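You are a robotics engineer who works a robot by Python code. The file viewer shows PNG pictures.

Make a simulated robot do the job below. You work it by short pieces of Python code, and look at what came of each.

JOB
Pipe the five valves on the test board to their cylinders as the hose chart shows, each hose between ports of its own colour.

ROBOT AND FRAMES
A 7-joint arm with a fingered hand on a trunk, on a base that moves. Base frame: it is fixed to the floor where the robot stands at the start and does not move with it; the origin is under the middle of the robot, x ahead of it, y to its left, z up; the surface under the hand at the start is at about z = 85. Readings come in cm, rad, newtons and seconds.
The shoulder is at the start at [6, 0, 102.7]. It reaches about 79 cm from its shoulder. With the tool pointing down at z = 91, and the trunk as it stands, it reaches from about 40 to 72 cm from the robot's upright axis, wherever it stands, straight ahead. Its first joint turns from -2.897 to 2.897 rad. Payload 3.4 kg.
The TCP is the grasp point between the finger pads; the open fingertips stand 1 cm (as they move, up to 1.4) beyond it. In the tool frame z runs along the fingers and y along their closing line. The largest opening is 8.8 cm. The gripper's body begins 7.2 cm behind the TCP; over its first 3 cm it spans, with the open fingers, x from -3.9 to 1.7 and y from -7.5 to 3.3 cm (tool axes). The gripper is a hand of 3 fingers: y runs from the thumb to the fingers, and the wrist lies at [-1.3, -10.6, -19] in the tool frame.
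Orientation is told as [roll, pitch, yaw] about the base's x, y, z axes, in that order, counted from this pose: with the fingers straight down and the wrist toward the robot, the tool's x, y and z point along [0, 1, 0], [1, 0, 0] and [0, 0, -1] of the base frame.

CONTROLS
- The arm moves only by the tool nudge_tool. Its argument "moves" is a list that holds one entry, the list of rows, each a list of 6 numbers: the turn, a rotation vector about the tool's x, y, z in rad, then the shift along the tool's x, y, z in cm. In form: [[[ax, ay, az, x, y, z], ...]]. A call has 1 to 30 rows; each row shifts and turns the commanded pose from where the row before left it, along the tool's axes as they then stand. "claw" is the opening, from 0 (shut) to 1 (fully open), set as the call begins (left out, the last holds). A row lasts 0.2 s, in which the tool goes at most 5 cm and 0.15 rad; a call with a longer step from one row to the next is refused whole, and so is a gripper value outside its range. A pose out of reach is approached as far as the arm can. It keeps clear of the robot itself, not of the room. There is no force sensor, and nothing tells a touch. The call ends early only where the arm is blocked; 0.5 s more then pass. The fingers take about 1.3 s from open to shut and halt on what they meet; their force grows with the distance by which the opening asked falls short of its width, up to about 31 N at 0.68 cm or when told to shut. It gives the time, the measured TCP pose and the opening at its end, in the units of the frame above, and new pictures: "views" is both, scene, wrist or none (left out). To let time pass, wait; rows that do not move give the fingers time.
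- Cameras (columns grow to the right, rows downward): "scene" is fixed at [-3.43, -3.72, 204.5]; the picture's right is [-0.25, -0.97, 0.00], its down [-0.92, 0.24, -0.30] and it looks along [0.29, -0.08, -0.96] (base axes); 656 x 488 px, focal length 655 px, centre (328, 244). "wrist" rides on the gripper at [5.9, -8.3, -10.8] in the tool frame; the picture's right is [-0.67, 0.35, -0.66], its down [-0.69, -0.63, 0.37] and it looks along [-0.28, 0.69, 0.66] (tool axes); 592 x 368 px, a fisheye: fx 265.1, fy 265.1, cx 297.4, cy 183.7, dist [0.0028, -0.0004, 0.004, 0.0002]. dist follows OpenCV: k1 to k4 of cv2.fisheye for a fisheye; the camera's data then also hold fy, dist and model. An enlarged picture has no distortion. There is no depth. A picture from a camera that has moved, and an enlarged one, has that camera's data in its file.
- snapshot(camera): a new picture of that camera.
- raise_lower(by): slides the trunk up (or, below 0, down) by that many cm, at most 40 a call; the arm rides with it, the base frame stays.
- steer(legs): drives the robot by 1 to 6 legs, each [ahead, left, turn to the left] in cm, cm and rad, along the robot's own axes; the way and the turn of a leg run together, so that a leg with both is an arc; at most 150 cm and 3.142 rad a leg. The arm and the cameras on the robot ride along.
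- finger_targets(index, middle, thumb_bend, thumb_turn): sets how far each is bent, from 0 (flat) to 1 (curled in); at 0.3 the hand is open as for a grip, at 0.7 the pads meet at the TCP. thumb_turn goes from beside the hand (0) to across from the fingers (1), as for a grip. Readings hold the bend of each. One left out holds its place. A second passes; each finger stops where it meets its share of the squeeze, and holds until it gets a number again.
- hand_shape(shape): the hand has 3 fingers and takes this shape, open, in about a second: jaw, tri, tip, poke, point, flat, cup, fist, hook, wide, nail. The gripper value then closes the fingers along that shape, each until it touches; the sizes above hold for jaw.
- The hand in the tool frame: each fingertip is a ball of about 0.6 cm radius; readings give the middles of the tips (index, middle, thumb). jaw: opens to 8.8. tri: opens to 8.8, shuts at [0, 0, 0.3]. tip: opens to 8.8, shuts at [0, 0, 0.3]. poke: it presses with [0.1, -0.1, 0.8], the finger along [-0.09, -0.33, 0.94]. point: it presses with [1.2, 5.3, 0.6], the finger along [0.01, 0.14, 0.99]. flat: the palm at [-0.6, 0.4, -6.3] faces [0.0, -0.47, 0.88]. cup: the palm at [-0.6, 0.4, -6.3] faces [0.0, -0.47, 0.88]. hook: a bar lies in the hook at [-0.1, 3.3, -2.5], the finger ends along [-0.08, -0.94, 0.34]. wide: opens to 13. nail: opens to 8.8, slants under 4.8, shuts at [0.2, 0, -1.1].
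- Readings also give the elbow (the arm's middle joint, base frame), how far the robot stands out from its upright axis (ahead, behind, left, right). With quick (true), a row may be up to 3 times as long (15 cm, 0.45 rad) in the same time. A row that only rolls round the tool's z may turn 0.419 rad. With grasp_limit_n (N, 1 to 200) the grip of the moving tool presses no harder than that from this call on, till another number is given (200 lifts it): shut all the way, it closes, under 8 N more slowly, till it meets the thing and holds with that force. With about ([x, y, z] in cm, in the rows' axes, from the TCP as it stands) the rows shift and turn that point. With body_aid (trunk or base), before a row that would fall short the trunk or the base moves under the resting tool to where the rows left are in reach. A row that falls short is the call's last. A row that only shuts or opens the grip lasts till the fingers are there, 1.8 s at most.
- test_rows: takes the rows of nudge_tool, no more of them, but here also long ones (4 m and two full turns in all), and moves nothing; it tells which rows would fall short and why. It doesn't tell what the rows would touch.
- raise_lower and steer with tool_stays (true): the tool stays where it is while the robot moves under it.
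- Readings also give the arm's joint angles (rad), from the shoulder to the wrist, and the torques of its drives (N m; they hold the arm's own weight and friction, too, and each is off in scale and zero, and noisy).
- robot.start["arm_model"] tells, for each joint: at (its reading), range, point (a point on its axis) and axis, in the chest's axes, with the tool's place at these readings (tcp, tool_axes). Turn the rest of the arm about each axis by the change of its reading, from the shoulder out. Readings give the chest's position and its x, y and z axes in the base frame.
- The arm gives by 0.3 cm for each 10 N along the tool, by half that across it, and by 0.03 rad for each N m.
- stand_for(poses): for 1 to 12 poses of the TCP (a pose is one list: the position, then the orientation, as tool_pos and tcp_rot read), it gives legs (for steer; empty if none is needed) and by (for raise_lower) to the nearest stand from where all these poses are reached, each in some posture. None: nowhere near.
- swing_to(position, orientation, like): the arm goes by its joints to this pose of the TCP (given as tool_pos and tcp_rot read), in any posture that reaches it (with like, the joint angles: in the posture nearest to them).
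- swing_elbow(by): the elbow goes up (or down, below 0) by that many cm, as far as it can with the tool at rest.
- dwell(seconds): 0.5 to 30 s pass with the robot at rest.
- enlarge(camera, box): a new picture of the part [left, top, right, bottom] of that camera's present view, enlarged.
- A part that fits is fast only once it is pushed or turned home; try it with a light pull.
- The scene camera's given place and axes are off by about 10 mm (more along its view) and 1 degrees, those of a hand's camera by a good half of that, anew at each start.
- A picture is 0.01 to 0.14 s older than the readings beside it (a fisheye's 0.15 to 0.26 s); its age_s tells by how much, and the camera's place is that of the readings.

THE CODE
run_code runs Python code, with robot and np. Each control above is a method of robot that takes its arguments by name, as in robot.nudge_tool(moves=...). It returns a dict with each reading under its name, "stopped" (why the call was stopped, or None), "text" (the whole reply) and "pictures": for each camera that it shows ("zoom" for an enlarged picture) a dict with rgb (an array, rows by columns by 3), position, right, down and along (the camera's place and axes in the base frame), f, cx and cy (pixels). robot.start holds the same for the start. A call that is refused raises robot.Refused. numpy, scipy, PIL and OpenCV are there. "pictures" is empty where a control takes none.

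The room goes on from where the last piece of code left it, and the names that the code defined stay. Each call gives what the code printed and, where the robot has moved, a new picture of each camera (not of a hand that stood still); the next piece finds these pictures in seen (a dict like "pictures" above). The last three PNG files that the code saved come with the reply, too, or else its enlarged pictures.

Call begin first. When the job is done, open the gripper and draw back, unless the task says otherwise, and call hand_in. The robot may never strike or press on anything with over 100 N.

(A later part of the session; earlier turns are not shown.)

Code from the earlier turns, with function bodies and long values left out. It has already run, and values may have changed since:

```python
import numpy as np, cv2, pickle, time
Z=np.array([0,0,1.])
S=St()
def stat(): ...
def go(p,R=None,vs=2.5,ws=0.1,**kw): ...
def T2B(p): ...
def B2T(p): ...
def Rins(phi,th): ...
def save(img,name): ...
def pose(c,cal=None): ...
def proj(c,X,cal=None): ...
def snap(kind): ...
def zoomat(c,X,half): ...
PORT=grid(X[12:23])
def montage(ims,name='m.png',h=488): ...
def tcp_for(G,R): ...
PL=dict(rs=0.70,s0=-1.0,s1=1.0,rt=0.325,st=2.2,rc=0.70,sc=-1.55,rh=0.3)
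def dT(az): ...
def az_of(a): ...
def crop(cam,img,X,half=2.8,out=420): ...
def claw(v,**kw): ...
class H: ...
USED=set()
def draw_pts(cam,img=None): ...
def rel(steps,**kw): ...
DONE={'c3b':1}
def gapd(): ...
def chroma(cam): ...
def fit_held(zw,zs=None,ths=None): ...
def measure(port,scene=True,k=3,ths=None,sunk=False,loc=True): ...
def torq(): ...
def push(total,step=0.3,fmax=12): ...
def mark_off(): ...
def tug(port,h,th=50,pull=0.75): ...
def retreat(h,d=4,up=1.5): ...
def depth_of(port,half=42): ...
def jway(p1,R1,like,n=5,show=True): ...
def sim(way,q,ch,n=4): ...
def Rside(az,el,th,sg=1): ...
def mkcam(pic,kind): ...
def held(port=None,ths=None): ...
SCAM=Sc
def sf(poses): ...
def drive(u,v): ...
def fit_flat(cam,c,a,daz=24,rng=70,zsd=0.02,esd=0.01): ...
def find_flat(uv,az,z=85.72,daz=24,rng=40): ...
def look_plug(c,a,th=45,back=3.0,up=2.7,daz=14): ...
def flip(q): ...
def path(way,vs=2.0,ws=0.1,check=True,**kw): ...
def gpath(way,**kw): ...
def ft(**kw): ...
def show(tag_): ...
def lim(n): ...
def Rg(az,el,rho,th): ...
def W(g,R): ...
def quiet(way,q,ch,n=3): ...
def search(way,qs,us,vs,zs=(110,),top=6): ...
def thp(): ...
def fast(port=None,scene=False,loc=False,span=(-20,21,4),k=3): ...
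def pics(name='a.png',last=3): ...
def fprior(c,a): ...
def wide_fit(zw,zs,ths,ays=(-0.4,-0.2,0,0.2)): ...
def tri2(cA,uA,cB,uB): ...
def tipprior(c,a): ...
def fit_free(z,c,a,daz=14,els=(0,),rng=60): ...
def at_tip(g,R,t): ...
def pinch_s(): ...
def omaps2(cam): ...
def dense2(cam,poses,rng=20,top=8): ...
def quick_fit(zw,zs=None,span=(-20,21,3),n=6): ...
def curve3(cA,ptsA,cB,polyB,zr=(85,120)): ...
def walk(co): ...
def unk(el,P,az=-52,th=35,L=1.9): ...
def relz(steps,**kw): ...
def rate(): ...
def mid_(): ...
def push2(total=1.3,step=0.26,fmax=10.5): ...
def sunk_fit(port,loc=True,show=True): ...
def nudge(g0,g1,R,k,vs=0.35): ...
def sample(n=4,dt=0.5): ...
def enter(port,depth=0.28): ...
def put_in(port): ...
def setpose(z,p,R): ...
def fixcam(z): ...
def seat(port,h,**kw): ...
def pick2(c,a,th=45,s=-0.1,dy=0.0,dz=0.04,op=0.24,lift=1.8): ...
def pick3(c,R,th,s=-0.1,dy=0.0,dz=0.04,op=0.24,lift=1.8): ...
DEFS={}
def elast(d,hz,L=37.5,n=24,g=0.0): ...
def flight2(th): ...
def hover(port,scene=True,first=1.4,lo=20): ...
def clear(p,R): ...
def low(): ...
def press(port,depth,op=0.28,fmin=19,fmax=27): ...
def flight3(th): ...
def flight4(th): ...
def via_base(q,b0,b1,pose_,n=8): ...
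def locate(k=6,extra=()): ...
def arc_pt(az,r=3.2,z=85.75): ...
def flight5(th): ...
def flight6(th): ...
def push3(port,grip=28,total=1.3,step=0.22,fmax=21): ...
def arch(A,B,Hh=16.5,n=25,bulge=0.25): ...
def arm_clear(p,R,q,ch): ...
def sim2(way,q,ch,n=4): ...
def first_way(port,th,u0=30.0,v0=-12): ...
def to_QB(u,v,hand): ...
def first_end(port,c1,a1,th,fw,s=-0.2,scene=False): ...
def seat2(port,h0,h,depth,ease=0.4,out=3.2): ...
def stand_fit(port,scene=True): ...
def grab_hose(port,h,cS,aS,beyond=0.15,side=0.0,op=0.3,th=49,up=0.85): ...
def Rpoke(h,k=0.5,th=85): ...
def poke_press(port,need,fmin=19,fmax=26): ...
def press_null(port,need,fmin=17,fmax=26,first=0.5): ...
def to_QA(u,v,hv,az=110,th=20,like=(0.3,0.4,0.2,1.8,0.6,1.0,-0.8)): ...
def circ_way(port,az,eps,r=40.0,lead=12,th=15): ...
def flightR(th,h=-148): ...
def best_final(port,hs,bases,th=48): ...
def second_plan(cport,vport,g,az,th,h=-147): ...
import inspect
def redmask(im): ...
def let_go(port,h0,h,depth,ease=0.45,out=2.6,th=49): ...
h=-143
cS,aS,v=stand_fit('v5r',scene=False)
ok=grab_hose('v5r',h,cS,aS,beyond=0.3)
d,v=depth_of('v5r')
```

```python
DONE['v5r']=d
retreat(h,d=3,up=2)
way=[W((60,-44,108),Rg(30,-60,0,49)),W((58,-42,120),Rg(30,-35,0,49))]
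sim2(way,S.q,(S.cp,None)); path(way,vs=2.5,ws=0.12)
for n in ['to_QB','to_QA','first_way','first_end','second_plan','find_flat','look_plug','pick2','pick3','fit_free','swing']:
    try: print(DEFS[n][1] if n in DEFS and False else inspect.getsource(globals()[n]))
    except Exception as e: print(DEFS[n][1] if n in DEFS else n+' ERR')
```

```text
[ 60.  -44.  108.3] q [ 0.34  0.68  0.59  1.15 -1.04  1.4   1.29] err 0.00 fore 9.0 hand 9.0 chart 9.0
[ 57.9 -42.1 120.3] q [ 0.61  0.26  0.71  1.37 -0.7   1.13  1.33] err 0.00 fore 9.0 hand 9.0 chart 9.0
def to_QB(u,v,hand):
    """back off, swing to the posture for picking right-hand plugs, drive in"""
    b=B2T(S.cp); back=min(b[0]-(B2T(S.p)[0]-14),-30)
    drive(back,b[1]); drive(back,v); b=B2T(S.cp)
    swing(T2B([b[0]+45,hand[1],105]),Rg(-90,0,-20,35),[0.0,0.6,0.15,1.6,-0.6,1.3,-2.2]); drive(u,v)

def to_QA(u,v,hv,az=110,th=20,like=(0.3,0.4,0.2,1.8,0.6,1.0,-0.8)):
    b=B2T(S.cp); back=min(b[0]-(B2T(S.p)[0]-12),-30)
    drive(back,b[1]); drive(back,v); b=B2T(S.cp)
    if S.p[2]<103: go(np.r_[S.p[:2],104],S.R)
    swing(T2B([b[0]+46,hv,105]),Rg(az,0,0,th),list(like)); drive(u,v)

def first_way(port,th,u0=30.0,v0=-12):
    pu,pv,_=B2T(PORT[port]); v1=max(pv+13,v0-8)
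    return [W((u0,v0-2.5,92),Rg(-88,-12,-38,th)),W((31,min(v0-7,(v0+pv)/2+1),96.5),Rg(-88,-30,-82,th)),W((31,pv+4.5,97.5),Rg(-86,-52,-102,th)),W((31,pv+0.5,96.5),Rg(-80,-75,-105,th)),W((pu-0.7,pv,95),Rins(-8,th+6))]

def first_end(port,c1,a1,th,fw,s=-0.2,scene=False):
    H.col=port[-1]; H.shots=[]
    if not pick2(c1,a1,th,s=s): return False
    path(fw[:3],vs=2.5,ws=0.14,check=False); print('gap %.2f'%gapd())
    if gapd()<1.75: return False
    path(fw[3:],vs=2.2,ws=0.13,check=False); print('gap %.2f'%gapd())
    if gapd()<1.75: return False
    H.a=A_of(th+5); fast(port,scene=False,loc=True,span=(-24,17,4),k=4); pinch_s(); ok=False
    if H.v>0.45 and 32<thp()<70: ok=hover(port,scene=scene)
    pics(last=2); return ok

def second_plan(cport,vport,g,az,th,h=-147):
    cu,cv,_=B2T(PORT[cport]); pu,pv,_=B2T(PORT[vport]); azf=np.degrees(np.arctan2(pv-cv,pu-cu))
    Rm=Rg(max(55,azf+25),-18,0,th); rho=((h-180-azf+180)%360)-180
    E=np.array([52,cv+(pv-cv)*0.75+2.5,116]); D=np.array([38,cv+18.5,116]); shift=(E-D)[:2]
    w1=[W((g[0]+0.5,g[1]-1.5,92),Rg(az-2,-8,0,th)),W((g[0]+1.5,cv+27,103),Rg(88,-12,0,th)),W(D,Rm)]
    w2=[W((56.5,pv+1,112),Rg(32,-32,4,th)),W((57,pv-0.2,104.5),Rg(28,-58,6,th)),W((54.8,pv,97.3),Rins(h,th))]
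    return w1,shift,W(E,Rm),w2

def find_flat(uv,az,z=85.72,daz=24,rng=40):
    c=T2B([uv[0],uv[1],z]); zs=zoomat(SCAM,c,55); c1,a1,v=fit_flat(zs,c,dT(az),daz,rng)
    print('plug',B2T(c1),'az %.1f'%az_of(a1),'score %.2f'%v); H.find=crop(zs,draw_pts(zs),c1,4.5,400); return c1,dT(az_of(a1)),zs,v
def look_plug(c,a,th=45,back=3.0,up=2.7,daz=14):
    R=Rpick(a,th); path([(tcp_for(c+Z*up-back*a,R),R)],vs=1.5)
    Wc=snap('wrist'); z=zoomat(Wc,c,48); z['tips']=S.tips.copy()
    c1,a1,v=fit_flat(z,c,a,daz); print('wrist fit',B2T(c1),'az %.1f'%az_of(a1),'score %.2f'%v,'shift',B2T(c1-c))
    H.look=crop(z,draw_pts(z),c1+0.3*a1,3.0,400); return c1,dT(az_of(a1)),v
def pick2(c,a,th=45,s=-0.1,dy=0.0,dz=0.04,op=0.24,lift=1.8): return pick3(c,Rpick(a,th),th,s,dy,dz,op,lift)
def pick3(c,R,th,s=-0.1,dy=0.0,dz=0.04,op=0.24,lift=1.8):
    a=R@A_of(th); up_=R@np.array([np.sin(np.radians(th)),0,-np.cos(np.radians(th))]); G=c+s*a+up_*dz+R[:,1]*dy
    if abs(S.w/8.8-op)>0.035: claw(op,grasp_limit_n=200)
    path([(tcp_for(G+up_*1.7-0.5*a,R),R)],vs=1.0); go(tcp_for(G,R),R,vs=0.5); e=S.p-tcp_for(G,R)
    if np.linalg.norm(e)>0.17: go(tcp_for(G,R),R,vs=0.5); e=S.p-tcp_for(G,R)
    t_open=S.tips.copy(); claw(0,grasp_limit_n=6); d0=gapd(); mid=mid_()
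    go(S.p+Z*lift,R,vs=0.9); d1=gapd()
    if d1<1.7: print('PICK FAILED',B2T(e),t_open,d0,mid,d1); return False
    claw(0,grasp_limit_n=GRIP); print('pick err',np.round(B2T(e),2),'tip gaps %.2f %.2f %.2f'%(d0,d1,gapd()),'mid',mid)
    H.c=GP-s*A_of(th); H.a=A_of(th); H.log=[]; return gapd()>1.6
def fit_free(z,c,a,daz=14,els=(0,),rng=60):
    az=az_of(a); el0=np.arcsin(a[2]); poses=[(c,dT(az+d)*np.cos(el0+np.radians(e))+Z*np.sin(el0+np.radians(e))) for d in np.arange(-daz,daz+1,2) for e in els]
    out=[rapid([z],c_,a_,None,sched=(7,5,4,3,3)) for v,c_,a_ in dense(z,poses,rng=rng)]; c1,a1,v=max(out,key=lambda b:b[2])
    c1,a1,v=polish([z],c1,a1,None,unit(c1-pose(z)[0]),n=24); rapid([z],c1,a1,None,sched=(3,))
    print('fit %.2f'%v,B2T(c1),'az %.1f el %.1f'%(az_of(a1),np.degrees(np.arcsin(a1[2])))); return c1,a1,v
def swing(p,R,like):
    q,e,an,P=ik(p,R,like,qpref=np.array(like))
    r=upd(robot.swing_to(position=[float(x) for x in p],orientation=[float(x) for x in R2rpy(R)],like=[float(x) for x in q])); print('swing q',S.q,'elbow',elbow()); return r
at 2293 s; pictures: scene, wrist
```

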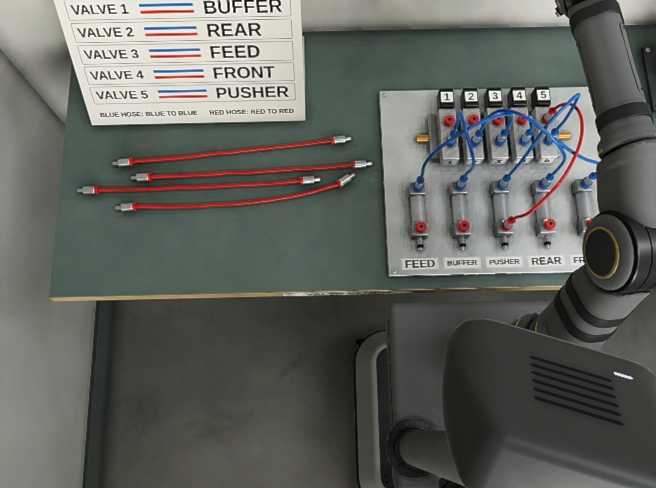

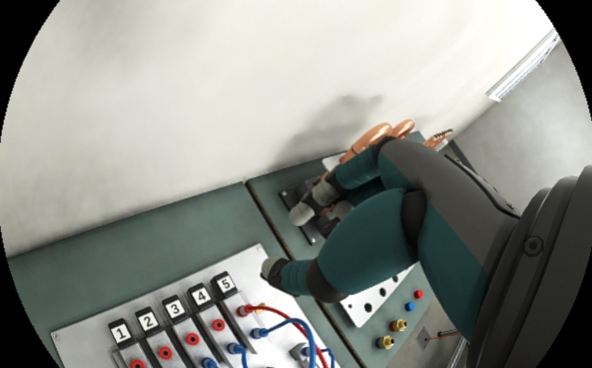

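```python
montage([zoomat(SCAM,T2B((44,-42,98)),95)['rgb'],zoomat(SCAM,PORT['c3r']+Z*3,32)['rgb']],'a.png',620)
```

```text
at 2293 s; pictures: a.png
```

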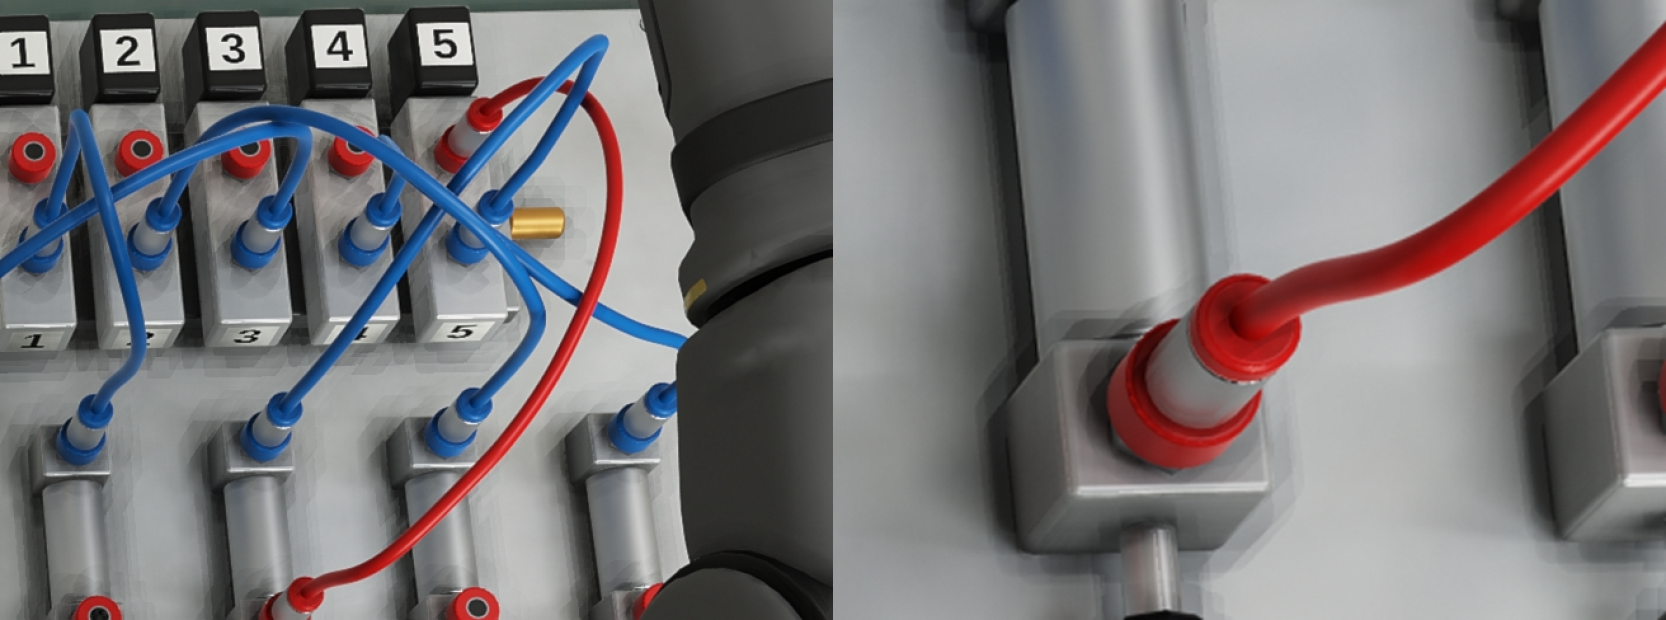

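```python
H.col='r'
LOOSE={}
for n,uv,az in (('r4R',(43.5,-9.5),-50),('r4L',(40,35),95),('r3R',(45,-3),-88),('r3L',(44,42),90),('r2R',(48.3,-12.3),-85),('r2L',(46,32),90),('r1R',(53.7,-8.5),-85),('r1L',(49.7,36),95)):
    print(n,end=' '); c,a,zs,v=find_flat(uv,az); LOOSE[n]=(c,a)
print(robot.start['text'][:1500])
```

```text
r4R plug [45.077 -8.938 85.72 ] az -57.0 score 0.62
r4L plug [40.493 33.746 85.72 ] az 92.6 score 0.16
r3R plug [45.259 -1.992 85.72 ] az -86.5 score 0.57
r3L plug [44.153 40.742 85.72 ] az 90.3 score 0.25
r2R plug [ 48.293 -12.066  85.72 ] az -85.7 score 0.59
r2L plug [44.601 30.557 85.72 ] az 88.4 score 0.23
r1R plug [53.569 -8.204 85.72 ] az -84.4 score 0.57
r1L plug [49.649 34.707 85.72 ] az 93.6 score 0.18
time_s: 0.0
tool_pos: [39.44, -9.17, 110.49]
tcp_rot: [-0.001, 0.0, 0.0]
width: 8.75
shape: jaw
bend: [0.3, 0.3, 0.3, 0.97]
fingertips: [[0.53, 4.9, 0.21], [-0.9, 4.95, 0.27], [-0.04, -5.02, 0.15]]
joint angles: [0.136, -0.374, -0.22, 2.0, 0.176, 0.904, -0.433]
joint torques: [0.26, -2.64, 0.31, -5.06, 0.28, -0.31, 0.0]
elbow: [-0.59, 0.25, 128.28]
trunk travel left (down, up): [-50.0, 9.0]
robot x, y, heading: [0.06, -0.19, 0.0]
stands out: [45.9, 24.5, 24.0, 23.7]
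chest position: [0.02, 0.0, 102.65]
chest axes: [[1.0, 0.0, 0.0007], [0.0, 1.0, -0.0004], [-0.0007, 0.0004, 1.0]]
at 2293 s; pictures: 3775_zoom.png, 3776_zoom.png, 3777_zoom.png
```

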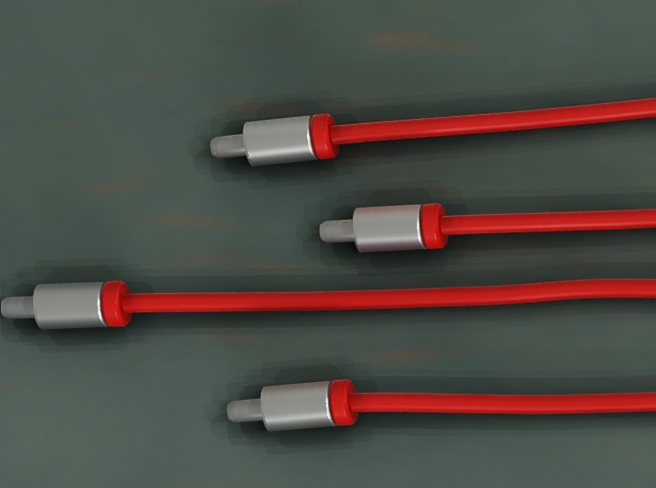

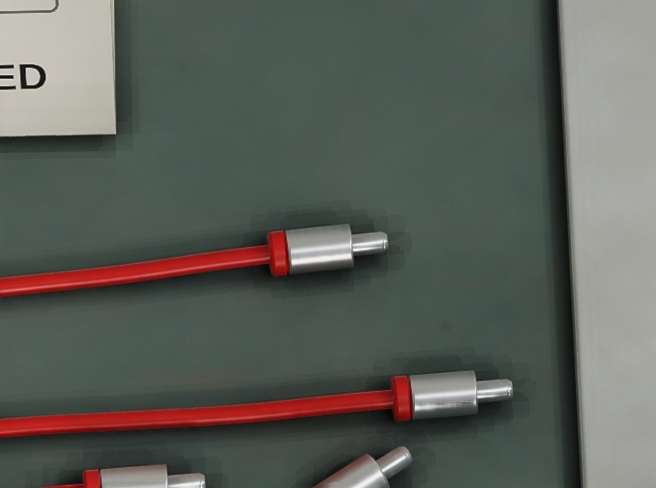

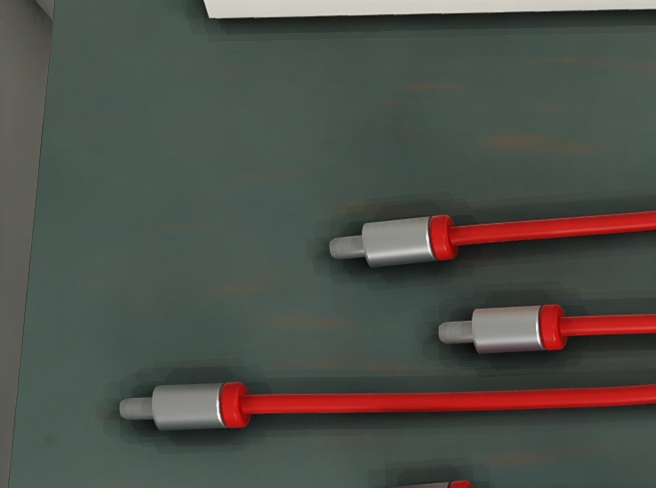

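```python
print([k for k in DEFS.keys()])
def px2T(uv,z=85.72):
    o,Rm=pose(SCAM)[:2] if False else (None,None)
    from scipy.optimize import least_squares
    r=least_squares(lambda x:proj(SCAM,T2B([x[0],x[1],z]))-np.array(uv),[45,10]); return np.round(r.x,2)
for n,uv in (('r4L',(127,207.5)),('r3L',(88,190.5)),('r2L',(141,177.5)),('r1L',(123,162.5))):
    g=px2T(uv); print(n,g,end=' '); c,a,zs,v=find_flat(g,92); LOOSE[n]=(c,a)
```

```text
['rv', 'lg', 'Rz', 'fk', 'upd', 'stat', 'rows_between', 'run_rows', 'go', 'T2B', 'B2T', 'Rins', 'Rpick', 'ik', 'test', 'save', 'mkcam', 'pose', 'proj', 'ray', 'onz', 'tri', 'snap', 'zoom', 'zoomat', 'colmask', 'holes', 'light', 'scan_ports', 'blank', 'pnp', 'elbow', 'tcp_for', 'circ', 'draw_plug', 'dT', 'az_of', 'plug_edges', 'grads', 'escore', 'cem', 'fit_plug', 'crop', 'showfit', 'fine', 'claw', 'A_of', 'inhand', 'path_rows', 'test_path', 'path', 'base_to', 'find_flat', 'swing', 'look_plug', 'pick', 'near_ports', 'locate', 'fixcam', 'model_pts', 'occluded', 'chan', 'profiles', 'rapid', 'draw_pts', 'tag', 'multi', 'omaps', 'dense', 'fprior', 'fit_held', 'report', 'rel_rows', 'rel', 'upright', 'measure', 'tip_err', 'force', 'seatpic', 'vprior', 'colour_ok', 'fit_dangle', 'measure_d', 'gapd', 'pick2', 'held', 'chroma', 'cprof', 'polish', 'torq', 'enter', 'push', 'seat', 'mark_off', 'tug', 'retreat', 'depth_of', 'jway', 'Rside', 'drive', 'fit_flat', 'clear', 'gpath', 'Rg', 'W', 'quiet', 'search', 'thp', 'quick_fit', 'fast', 'pics', 'wide_fit', 'fit_free', 'at_tip', 'pinch_s', 'pick3', 'omaps2', 'dense2', 'curve3', 'relz', 'rate', 'hover', 'put_in', 'sunk_fit', 'mid_', 'push2', 'setpose']
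r4L [40.51 32.56] plug [40.562 32.516 85.72 ] az 93.6 score 0.64
r3L [44.13 40.23] plug [44.161 40.    85.72 ] az 90.8 score 0.66
r2L [46.56 30.25] plug [46.583 29.943 85.72 ] az 91.8 score 0.62
r1L [49.76 33.91] plug [49.724 33.672 85.72 ] az 95.0 score 0.60
at 2293 s; pictures: 3779_zoom.png, 3780_zoom.png, 3781_zoom.png
```

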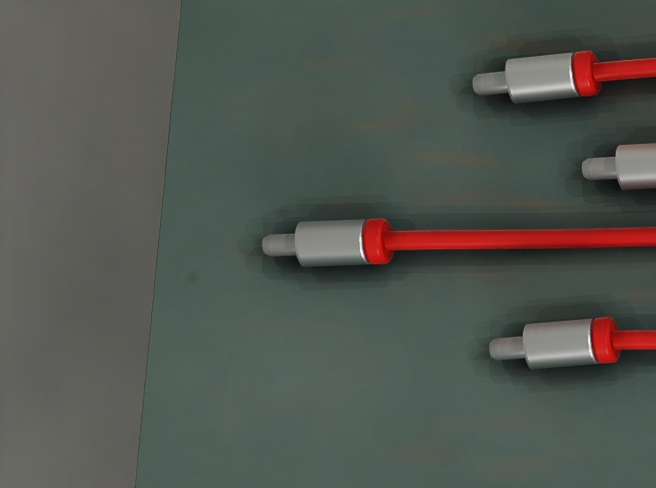

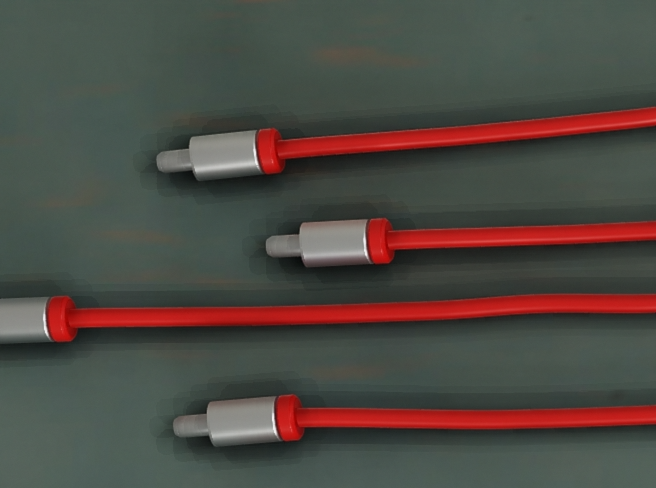

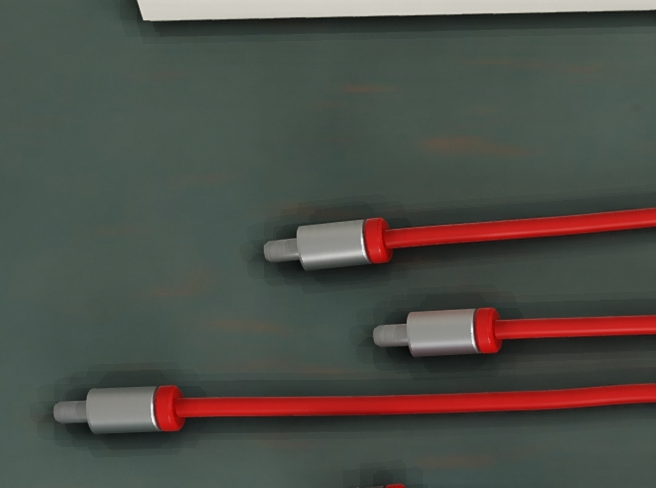

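```python
wR=[W((45,-9,89),Rg(123,0,0,0)),W((45,-9,85.8),Rg(123,0,0,0)),W((38,-9.5,88),Rg(105,0,0,0)),W((28.5,-10.5,86),Rg(90,0,0,0))]
QAl=[0.3,0.4,0.2,1.8,0.6,1.0,-0.8]
_=search(wR,[QAl],(-16,-12,-8),(-10,-2,6))
gL=B2T(LOOSE['r4L'][0])
wL=[W((gL[0],gL[1],89),Rg(92,0,0,10)),W((gL[0],gL[1],85.8),Rg(92,0,0,10)),W((28.5,gL[1]-1,86),Rg(90,0,0,10))]
_=search(wL,[QAl],(-16,-12,-8),(6,14,22))
```

```text
margin 0.41 base (-16,6,110) posture 0 elbow z 120 [ 0.54  0.98  0.18  1.16  0.6   0.75 -1.43] [ 1.34  0.7   0.83  2.16  1.   -0.07 -1.79]
margin 0.27 base (-12,6,110) posture 0 elbow z 123 [ 0.62  0.85  0.21  1.41  0.67  0.68 -1.56] [ 1.63  0.78  1.03  2.29  1.09 -0.17 -2.03]
margin 0.26 base (-16,-2,110) posture 0 elbow z 122 [ 0.45  0.88  0.23  1.36  0.6   0.58 -1.36] [ 1.25  0.69  0.95  2.3   0.78 -0.28 -1.42]
margin 0.20 base (-16,-10,110) posture 0 elbow z 124 [ 0.31  0.82  0.26  1.47  0.57  0.45 -1.22] [ 0.86  0.56  0.81  2.37  0.69 -0.37 -1.01]
margin 0.15 base (-8,6,110) posture 0 elbow z 125 [ 0.69  0.73  0.23  1.62  0.75  0.64 -1.7 ] [ 1.89  0.87  1.17  2.42  1.15 -0.25 -2.24]
margin 0.11 base (-12,-2,110) posture 0 elbow z 125 [ 0.53  0.75  0.28  1.59  0.69  0.51 -1.49] [ 1.52  0.77  1.12  2.45  0.79 -0.38 -1.56]
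margin 0.49 base (-16,6,110) posture 0 elbow z 124 [-0.82  0.81 -0.43  1.56  0.51  0.19  0.17] [-1.08  0.62 -0.47  2.07  0.6  -0.11  0.21]
margin 0.36 base (-12,6,110) posture 0 elbow z 126 [-0.93  0.72 -0.48  1.75  0.62  0.12  0.09] [-1.18  0.55 -0.48  2.21  0.75 -0.17  0.11]
margin 0.32 base (-16,14,110) posture 0 elbow z 127 [-0.49  0.68 -0.19  1.73  0.6   0.09 -0.18] [-0.35  0.47  0.09  2.25  0.59 -0.28 -0.15]
margin 0.24 base (-8,6,110) posture 0 elbow z 128 [-1.05  0.64 -0.53  1.91  0.76  0.05 -0.02] [-1.23  0.47 -0.42  2.32  0.93 -0.26 -0.02]
margin 0.22 base (-16,22,110) posture 0 elbow z 127 [-0.05  0.62  0.1   1.83  0.69  0.05 -0.54] [ 0.44  0.51  0.62  2.35  0.5  -0.34 -0.45]
margin 0.17 base (-12,14,110) posture 0 elbow z 129 [-0.49  0.57 -0.14  1.92  0.71 -0.   -0.29] [-0.29  0.4   0.21  2.39  0.64 -0.38 -0.17]
at 2293 s; pictures: none, as the robot has not moved
```

```python
claw(0.24,grasp_limit_n=200)
to_QA(-14,3,-6,az=120,th=0,like=(0.5,0.6,0.2,1.5,0.6,0.8,-1.4))
stat(); print(B2T(S.p),B2T(S.cp))
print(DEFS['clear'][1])
```

```text
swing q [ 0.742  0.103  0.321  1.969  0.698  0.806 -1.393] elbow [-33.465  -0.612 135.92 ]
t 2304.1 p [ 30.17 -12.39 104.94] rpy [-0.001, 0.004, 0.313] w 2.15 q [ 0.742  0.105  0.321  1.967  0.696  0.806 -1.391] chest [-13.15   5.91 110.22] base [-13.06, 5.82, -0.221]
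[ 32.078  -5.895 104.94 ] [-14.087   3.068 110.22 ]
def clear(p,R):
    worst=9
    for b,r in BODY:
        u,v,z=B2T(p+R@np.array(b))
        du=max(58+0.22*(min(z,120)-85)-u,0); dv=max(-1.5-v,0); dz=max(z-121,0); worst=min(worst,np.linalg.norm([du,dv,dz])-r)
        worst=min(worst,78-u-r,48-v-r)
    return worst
at 2304 s; pictures: scene, wrist
```

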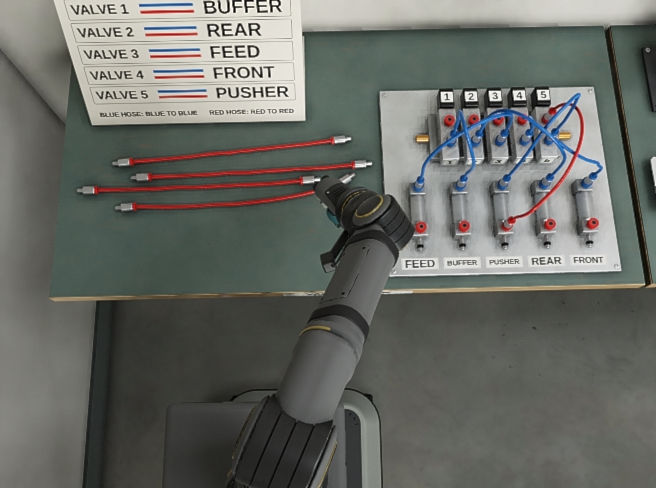

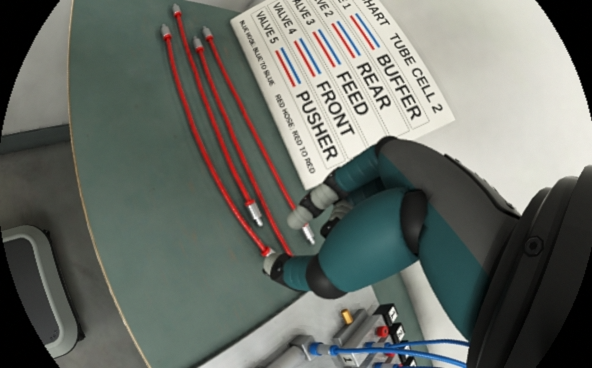

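```python
def rev_look(c,a,back=2.5,up=3.0):
    R=Rg(az_of(a)+180,0,0,0); path([(tcp_for(c+Z*up+back*a,R),R)],vs=2.0)
    z=zoomat(snap('wrist'),c,48); z['tips']=S.tips.copy()
    c1,a1,v=fit_flat(z,c,a,14); print('wrist fit',B2T(c1),'az %.1f'%az_of(a1),'score %.2f'%v,'shift',B2T(c1-c))
    H.look=crop(z,draw_pts(z),c1+0.3*a1,3.0,400); save(H.look,'a.png'); return c1,dT(az_of(a1)),v
c,a=LOOSE['r4R']
R=Rg(az_of(a)+180,0,0,0)
path([(tcp_for(c+Z*10+2.5*a,R),R)],vs=2.5)
c1,a1,v=rev_look(c,a); print(S.q)
```

```text
wrist fit [45.089 -8.991 85.715] az -57.0 score 0.80 shift [ 0.012 -0.053 -0.005]
[ 0.586  0.963  0.281  1.229  0.513  0.691 -1.407]
at 2308 s; pictures: scene, wrist, a.png
```

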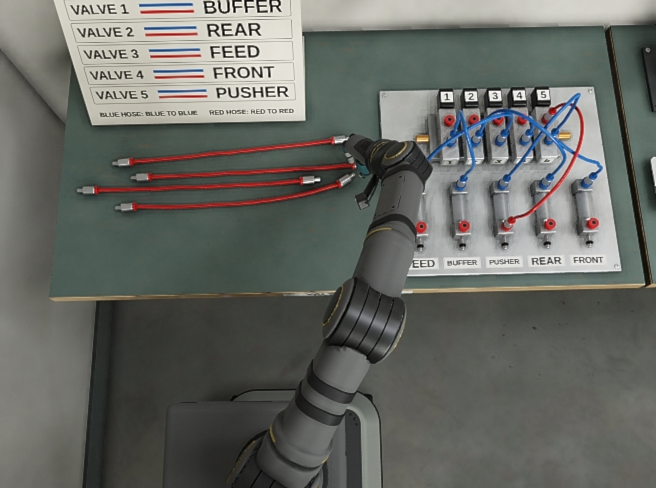

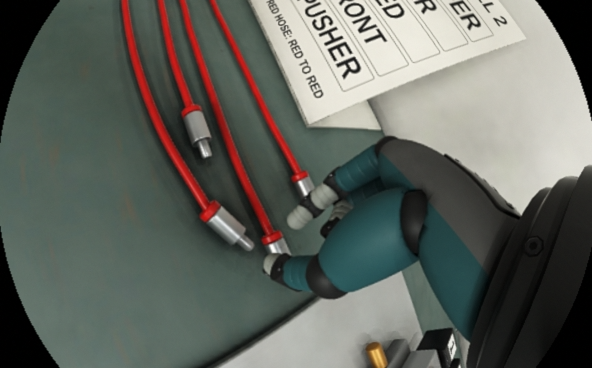

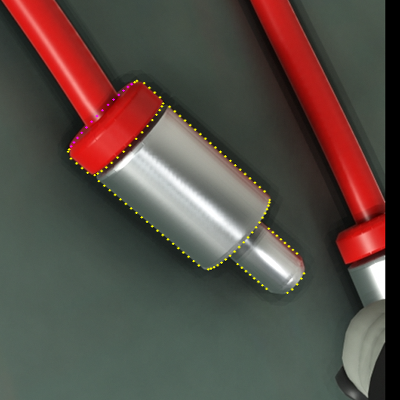

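```python
def set_down(g,R):
    path([W((g[0],g[1],87.0),R)],vs=1.5,ws=0.12); go(tcp_for(T2B((g[0],g[1],85.82)),R),R,vs=0.6)
    claw(0.26,grasp_limit_n=200); go(S.p+Z*5,R,vs=1.5)
ok=pick3(c1,Rg(az_of(a1)+180,0,0,0),0,s=0.0); print(ok)
if ok:
    b=B2T(S.cp); drive(b[0]-15,b[1]); print(B2T(S.p),gapd())
    set_down((28.5,-10.5),Rg(95,0,0,0)); print(S.q)
```

```text
pick err [ 0.1   0.08 -0.07] tip gaps 2.37 2.37 2.08 mid [-0.03  -0.09   0.245]
True
[30.203 -9.019 87.7  ] 2.080600874747485
[ 0.482  0.665  0.166  1.663  0.653  0.295 -1.058]
at 2322 s; pictures: scene, wrist
```

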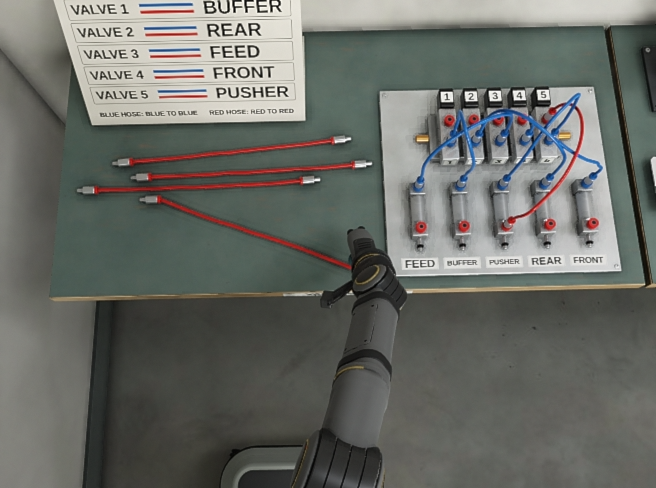

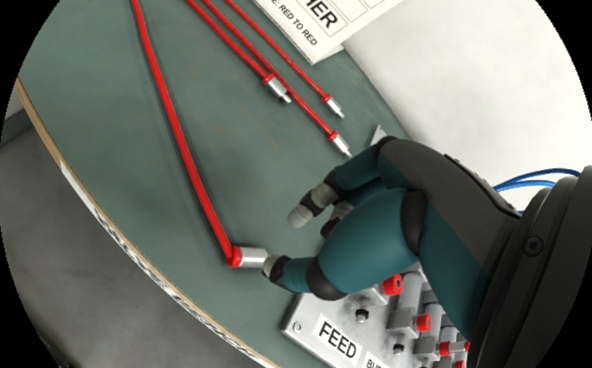

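```python
Wc=snap('wrist'); c=T2B((28.5,-10.3,85.72))
z=zoomat(Wc,c,70); z['tips']=S.tips.copy()
best=None
for az in (-30,-55,-80):
    c1,a1,v=fit_flat(z,c,dT(az),14); print(az,B2T(c1),az_of(a1),v)
    if best is None or v>best[2]: best=(c1,a1,v)
c1,a1,v=best; fit_flat(z,c1,a1,4)
montage([draw_pts(z),zoomat(SCAM,T2B((40.5,28,85.7)),60)['rgb']],'a.png',560)
```

```text
-30 [ 28.867 -11.024  85.72 ] -45.77445412019056 0.3916014817180714
-55 [ 28.823 -11.084  85.723] -49.43764978212776 0.6335803581238316
-80 [27.779 -9.471 85.72 ] -96.15074488415279 0.21829665651378427
at 2322 s; pictures: a.png
```

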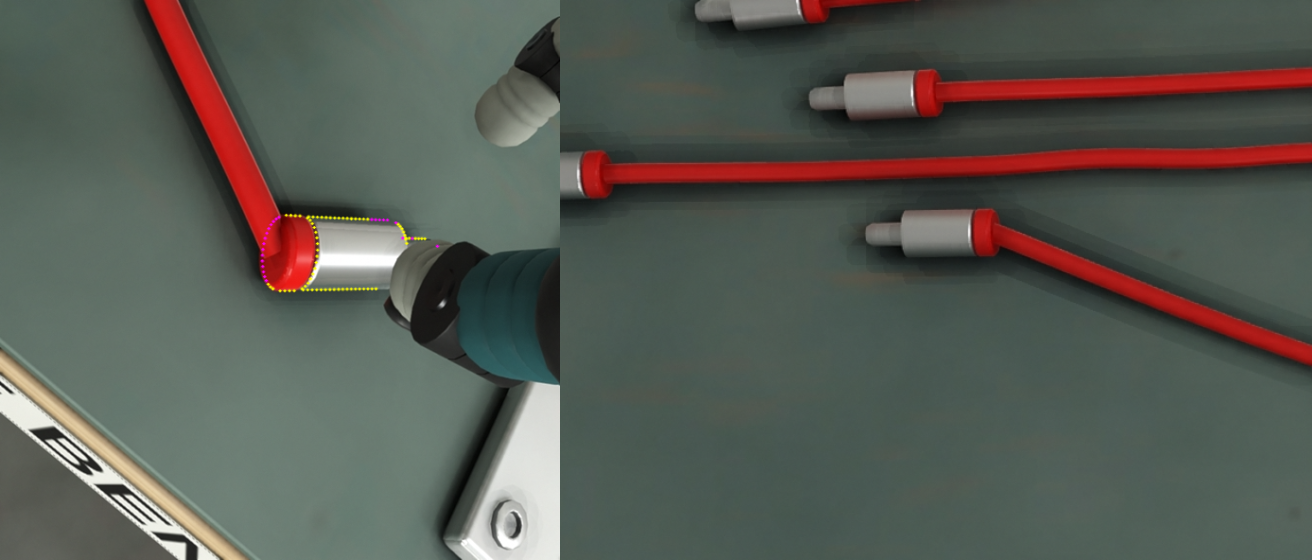

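```python
go(S.p+Z*7,S.R,vs=2.5)
c,a,zs,v=find_flat(px2T((150,199.5)),90)
g=B2T(c)
wL=[W((g[0],g[1]-3,92),Rg(90,0,0,40)),W((g[0],g[1],85.8),Rg(90,0,0,40)),W((g[0]-3,g[1]+1,87),Rg(80,0,0,40))]
_=search(wL,[QAl],(-16,-12,-8),(6,14,22))
```

```text
plug [42.018 27.946 85.72 ] az 89.6 score 0.64
margin 0.60 base (-16,22,110) posture 0 elbow z 123 [ 0.54  0.76  0.37  1.71  1.26  0.53 -1.17] [ 0.58  0.8   0.51  1.97  2.19  0.36 -2.04]
margin 0.43 base (-12,22,110) posture 0 elbow z 124 [ 0.61  0.66  0.39  1.9   1.4   0.54 -1.34] [ 0.55  0.7   0.43  2.14  2.27  0.48 -2.09]
margin 0.35 base (-16,14,110) posture 0 elbow z 122 [ 0.49  0.77  0.53  1.77  1.41  0.33 -1.27] [ 0.14  0.74  0.26  1.97  2.51  0.44 -2.05]
margin 0.27 base (-8,22,110) posture 0 elbow z 126 [ 0.66  0.56  0.39  2.08  1.52  0.57 -1.49] [ 0.52  0.61  0.36  2.3   2.32  0.58 -2.14]
margin 0.27 base (-12,14,110) posture 0 elbow z 125 [ 0.56  0.67  0.56  1.96  1.67  0.34 -1.53] [ 0.09  0.66  0.21  2.14  2.6   0.54 -2.1 ]
margin 0.19 base (-8,14,110) posture 0 elbow z 127 [ 0.56  0.56  0.52  2.14  1.86  0.42 -1.7 ] [ 0.06  0.58  0.19  2.3   2.67  0.63 -2.16]
at 2323 s; pictures: scene, wrist, 3812_zoom.png
```

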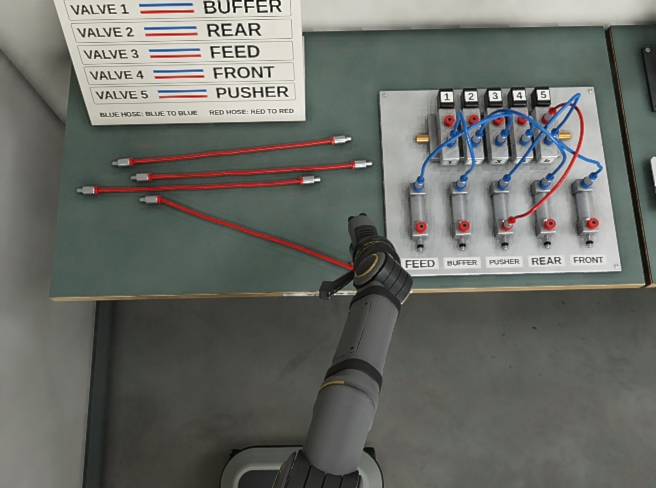

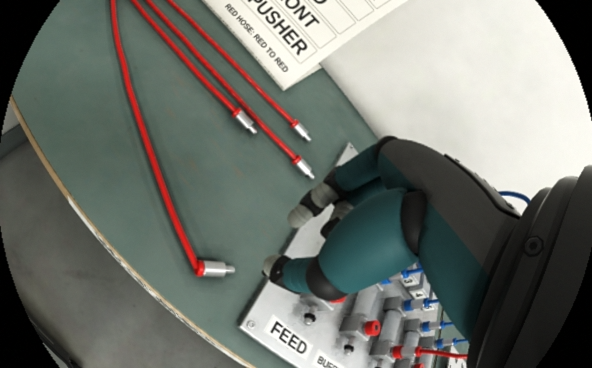

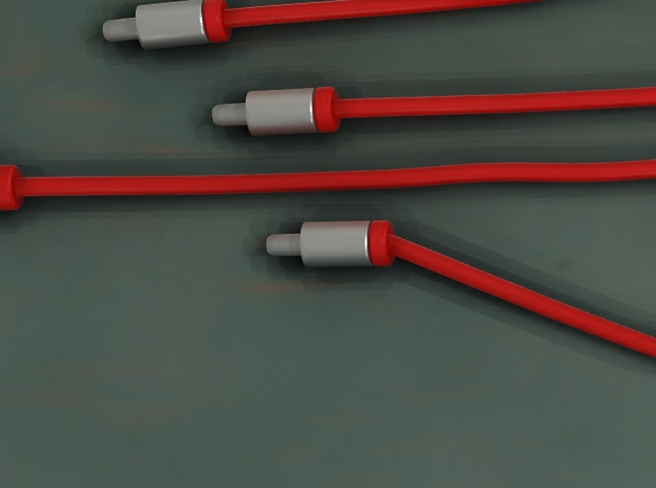

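```python
b=B2T(S.cp); drive(b[0],23)
path([W((B2T(S.p)[0]-1,22,97),Rg(92,0,0,25))],vs=2.5,ws=0.12); print(S.q)
drive(-16,23); 
c1,a1,v=look_plug(c,a,th=30); print(S.q); save(H.look,'a.png')
```

```text
[ 0.49   0.513  0.302  1.78   0.918  0.49  -0.916]
wrist fit [42.233 27.908 85.721] az 89.8 score 0.80 shift [ 0.215 -0.039  0.002]
[ 0.581  0.831  0.489  1.717  1.124  0.293 -1.204]
at 2330 s; pictures: scene, wrist, a.png
```

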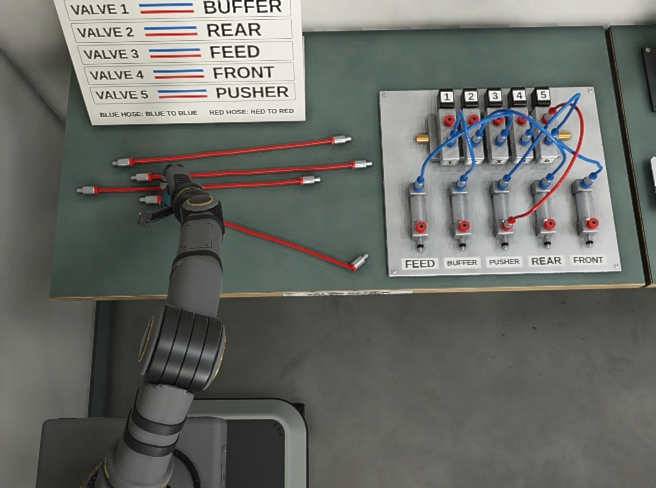

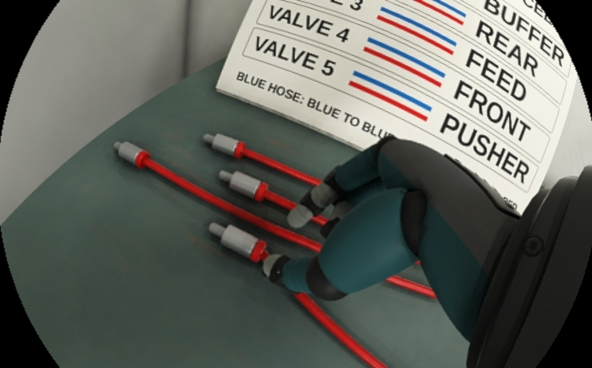

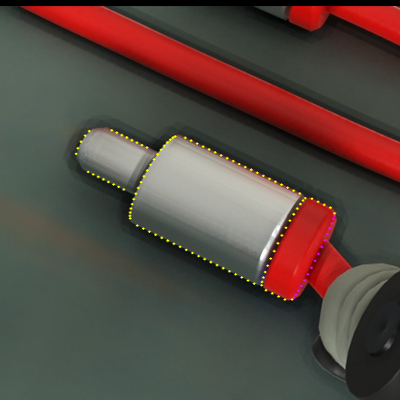

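```python
ok=pick2(c1,a1,30,s=-0.1,op=0.22,lift=1.5); print(ok)
if ok:
    b=B2T(S.cp); drive(b[0]-13.5,b[1]+2.5); print(B2T(S.p),gapd())
    montage([zoomat(SCAM,T2B((28.5,25,86)),70)['rgb'],zoomat(SCAM,T2B((28.5,-7,86)),60)['rgb']],'a.png',500)
```

```text
go err [ 0.12 -0.03 -0.41] 0.00949289402146912
pick err [ 0.19 -0.03  0.14] tip gaps 2.22 2.23 2.18 mid [ 0.01  -0.005  0.37 ]
True
[28.781 30.223 87.19 ] 2.1816965875208223
at 2339 s; pictures: scene, wrist, a.png
```

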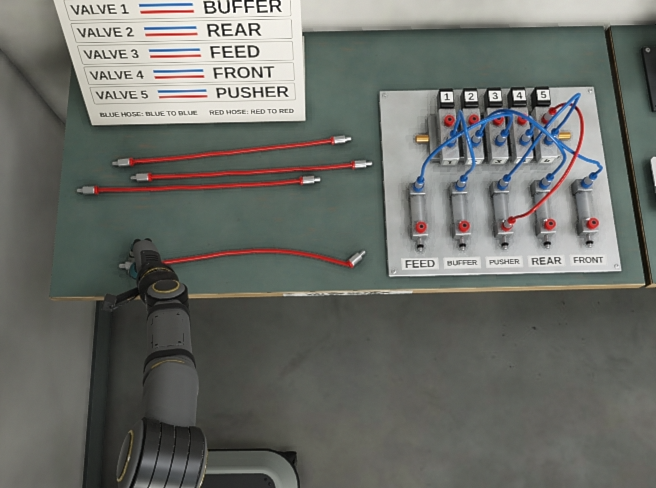

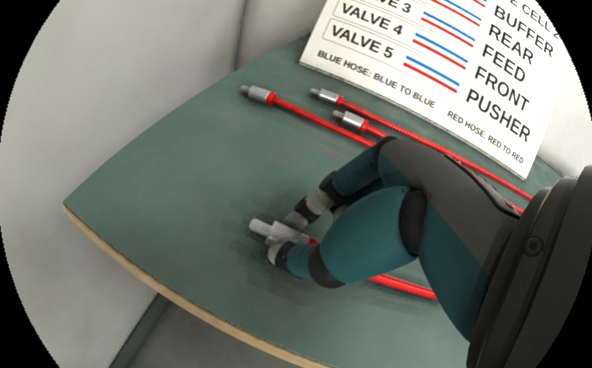

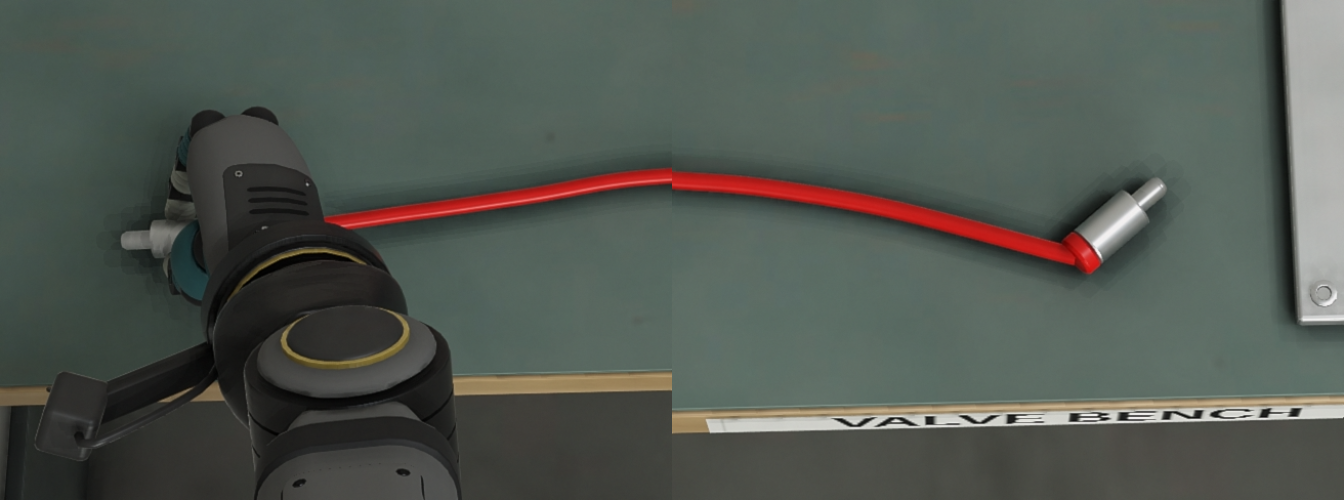

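```python
path([W((28.3,35.5,87.0),S.R)],vs=1.0); print(gapd(),S.q)
montage([zoomat(SCAM,T2B((28.5,25,86)),70)['rgb'],zoomat(SCAM,T2B((28.5,-5,86)),60)['rgb']],'a.png',500)
```

```text
2.097069383687626 [ 0.628  0.967  0.775  1.768  1.199 -0.009 -1.351]
at 2341 s; pictures: scene, wrist, a.png
```

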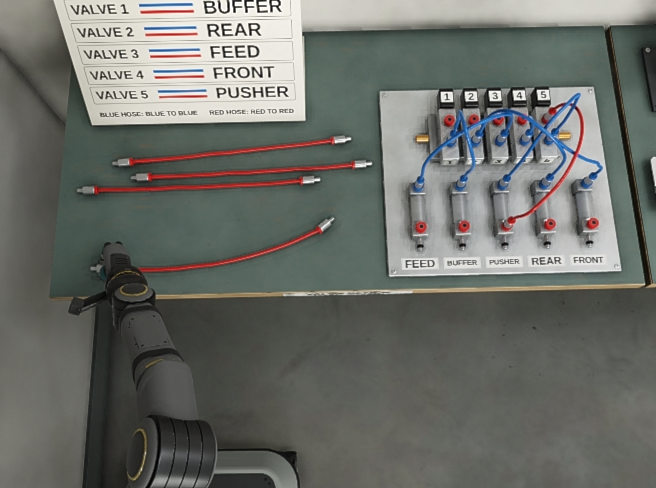

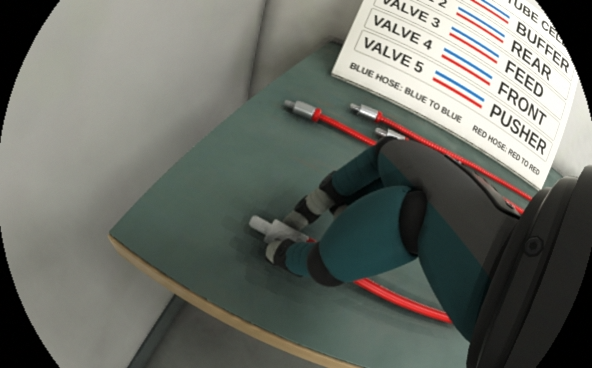

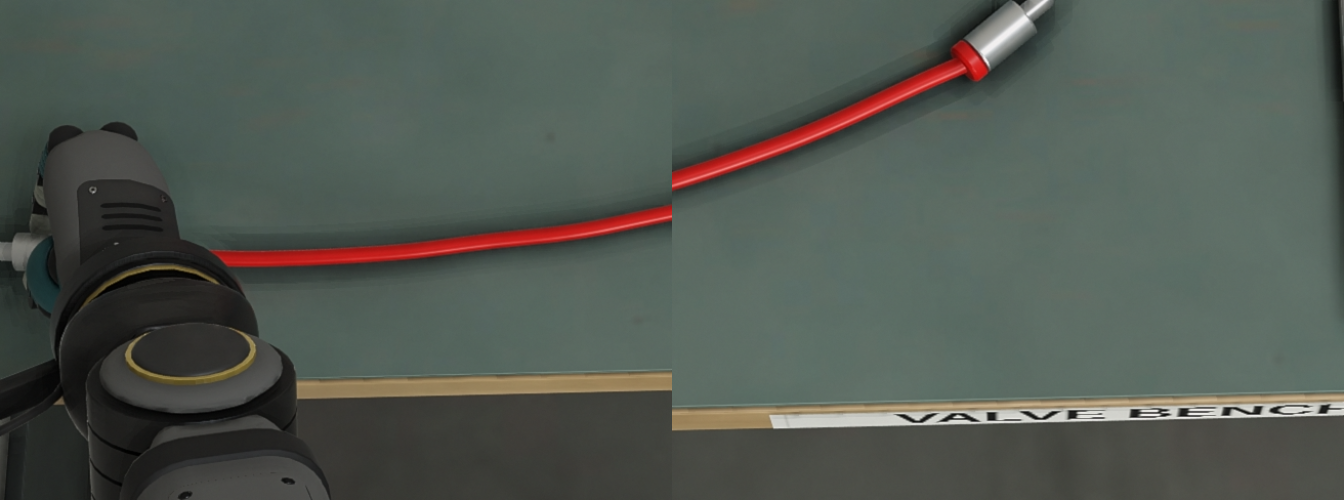

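```python
R=S.R.copy(); go(tcp_for(T2B((28.5,35.3,85.82)),R),R,vs=0.6); claw(0.26,grasp_limit_n=200); go(S.p+Z*3,R,vs=1.0); go(S.p+Z*9-dT(90)*4,R,vs=2.5); print(S.q)
cL,aL,zs,v=find_flat((28.5,35.3),90); f1=H.find
c,a,zs,v=find_flat(px2T((327,224)),-48); montage([f1,H.find],'a.png',400)
```

```text
[ 0.375  0.524  0.332  1.772  1.     0.415 -0.827]
plug [28.371 35.366 85.72 ] az 87.5 score 0.24
plug [35.134 -5.6   85.72 ] az -50.4 score 0.63
at 2346 s; pictures: scene, wrist, a.png
```

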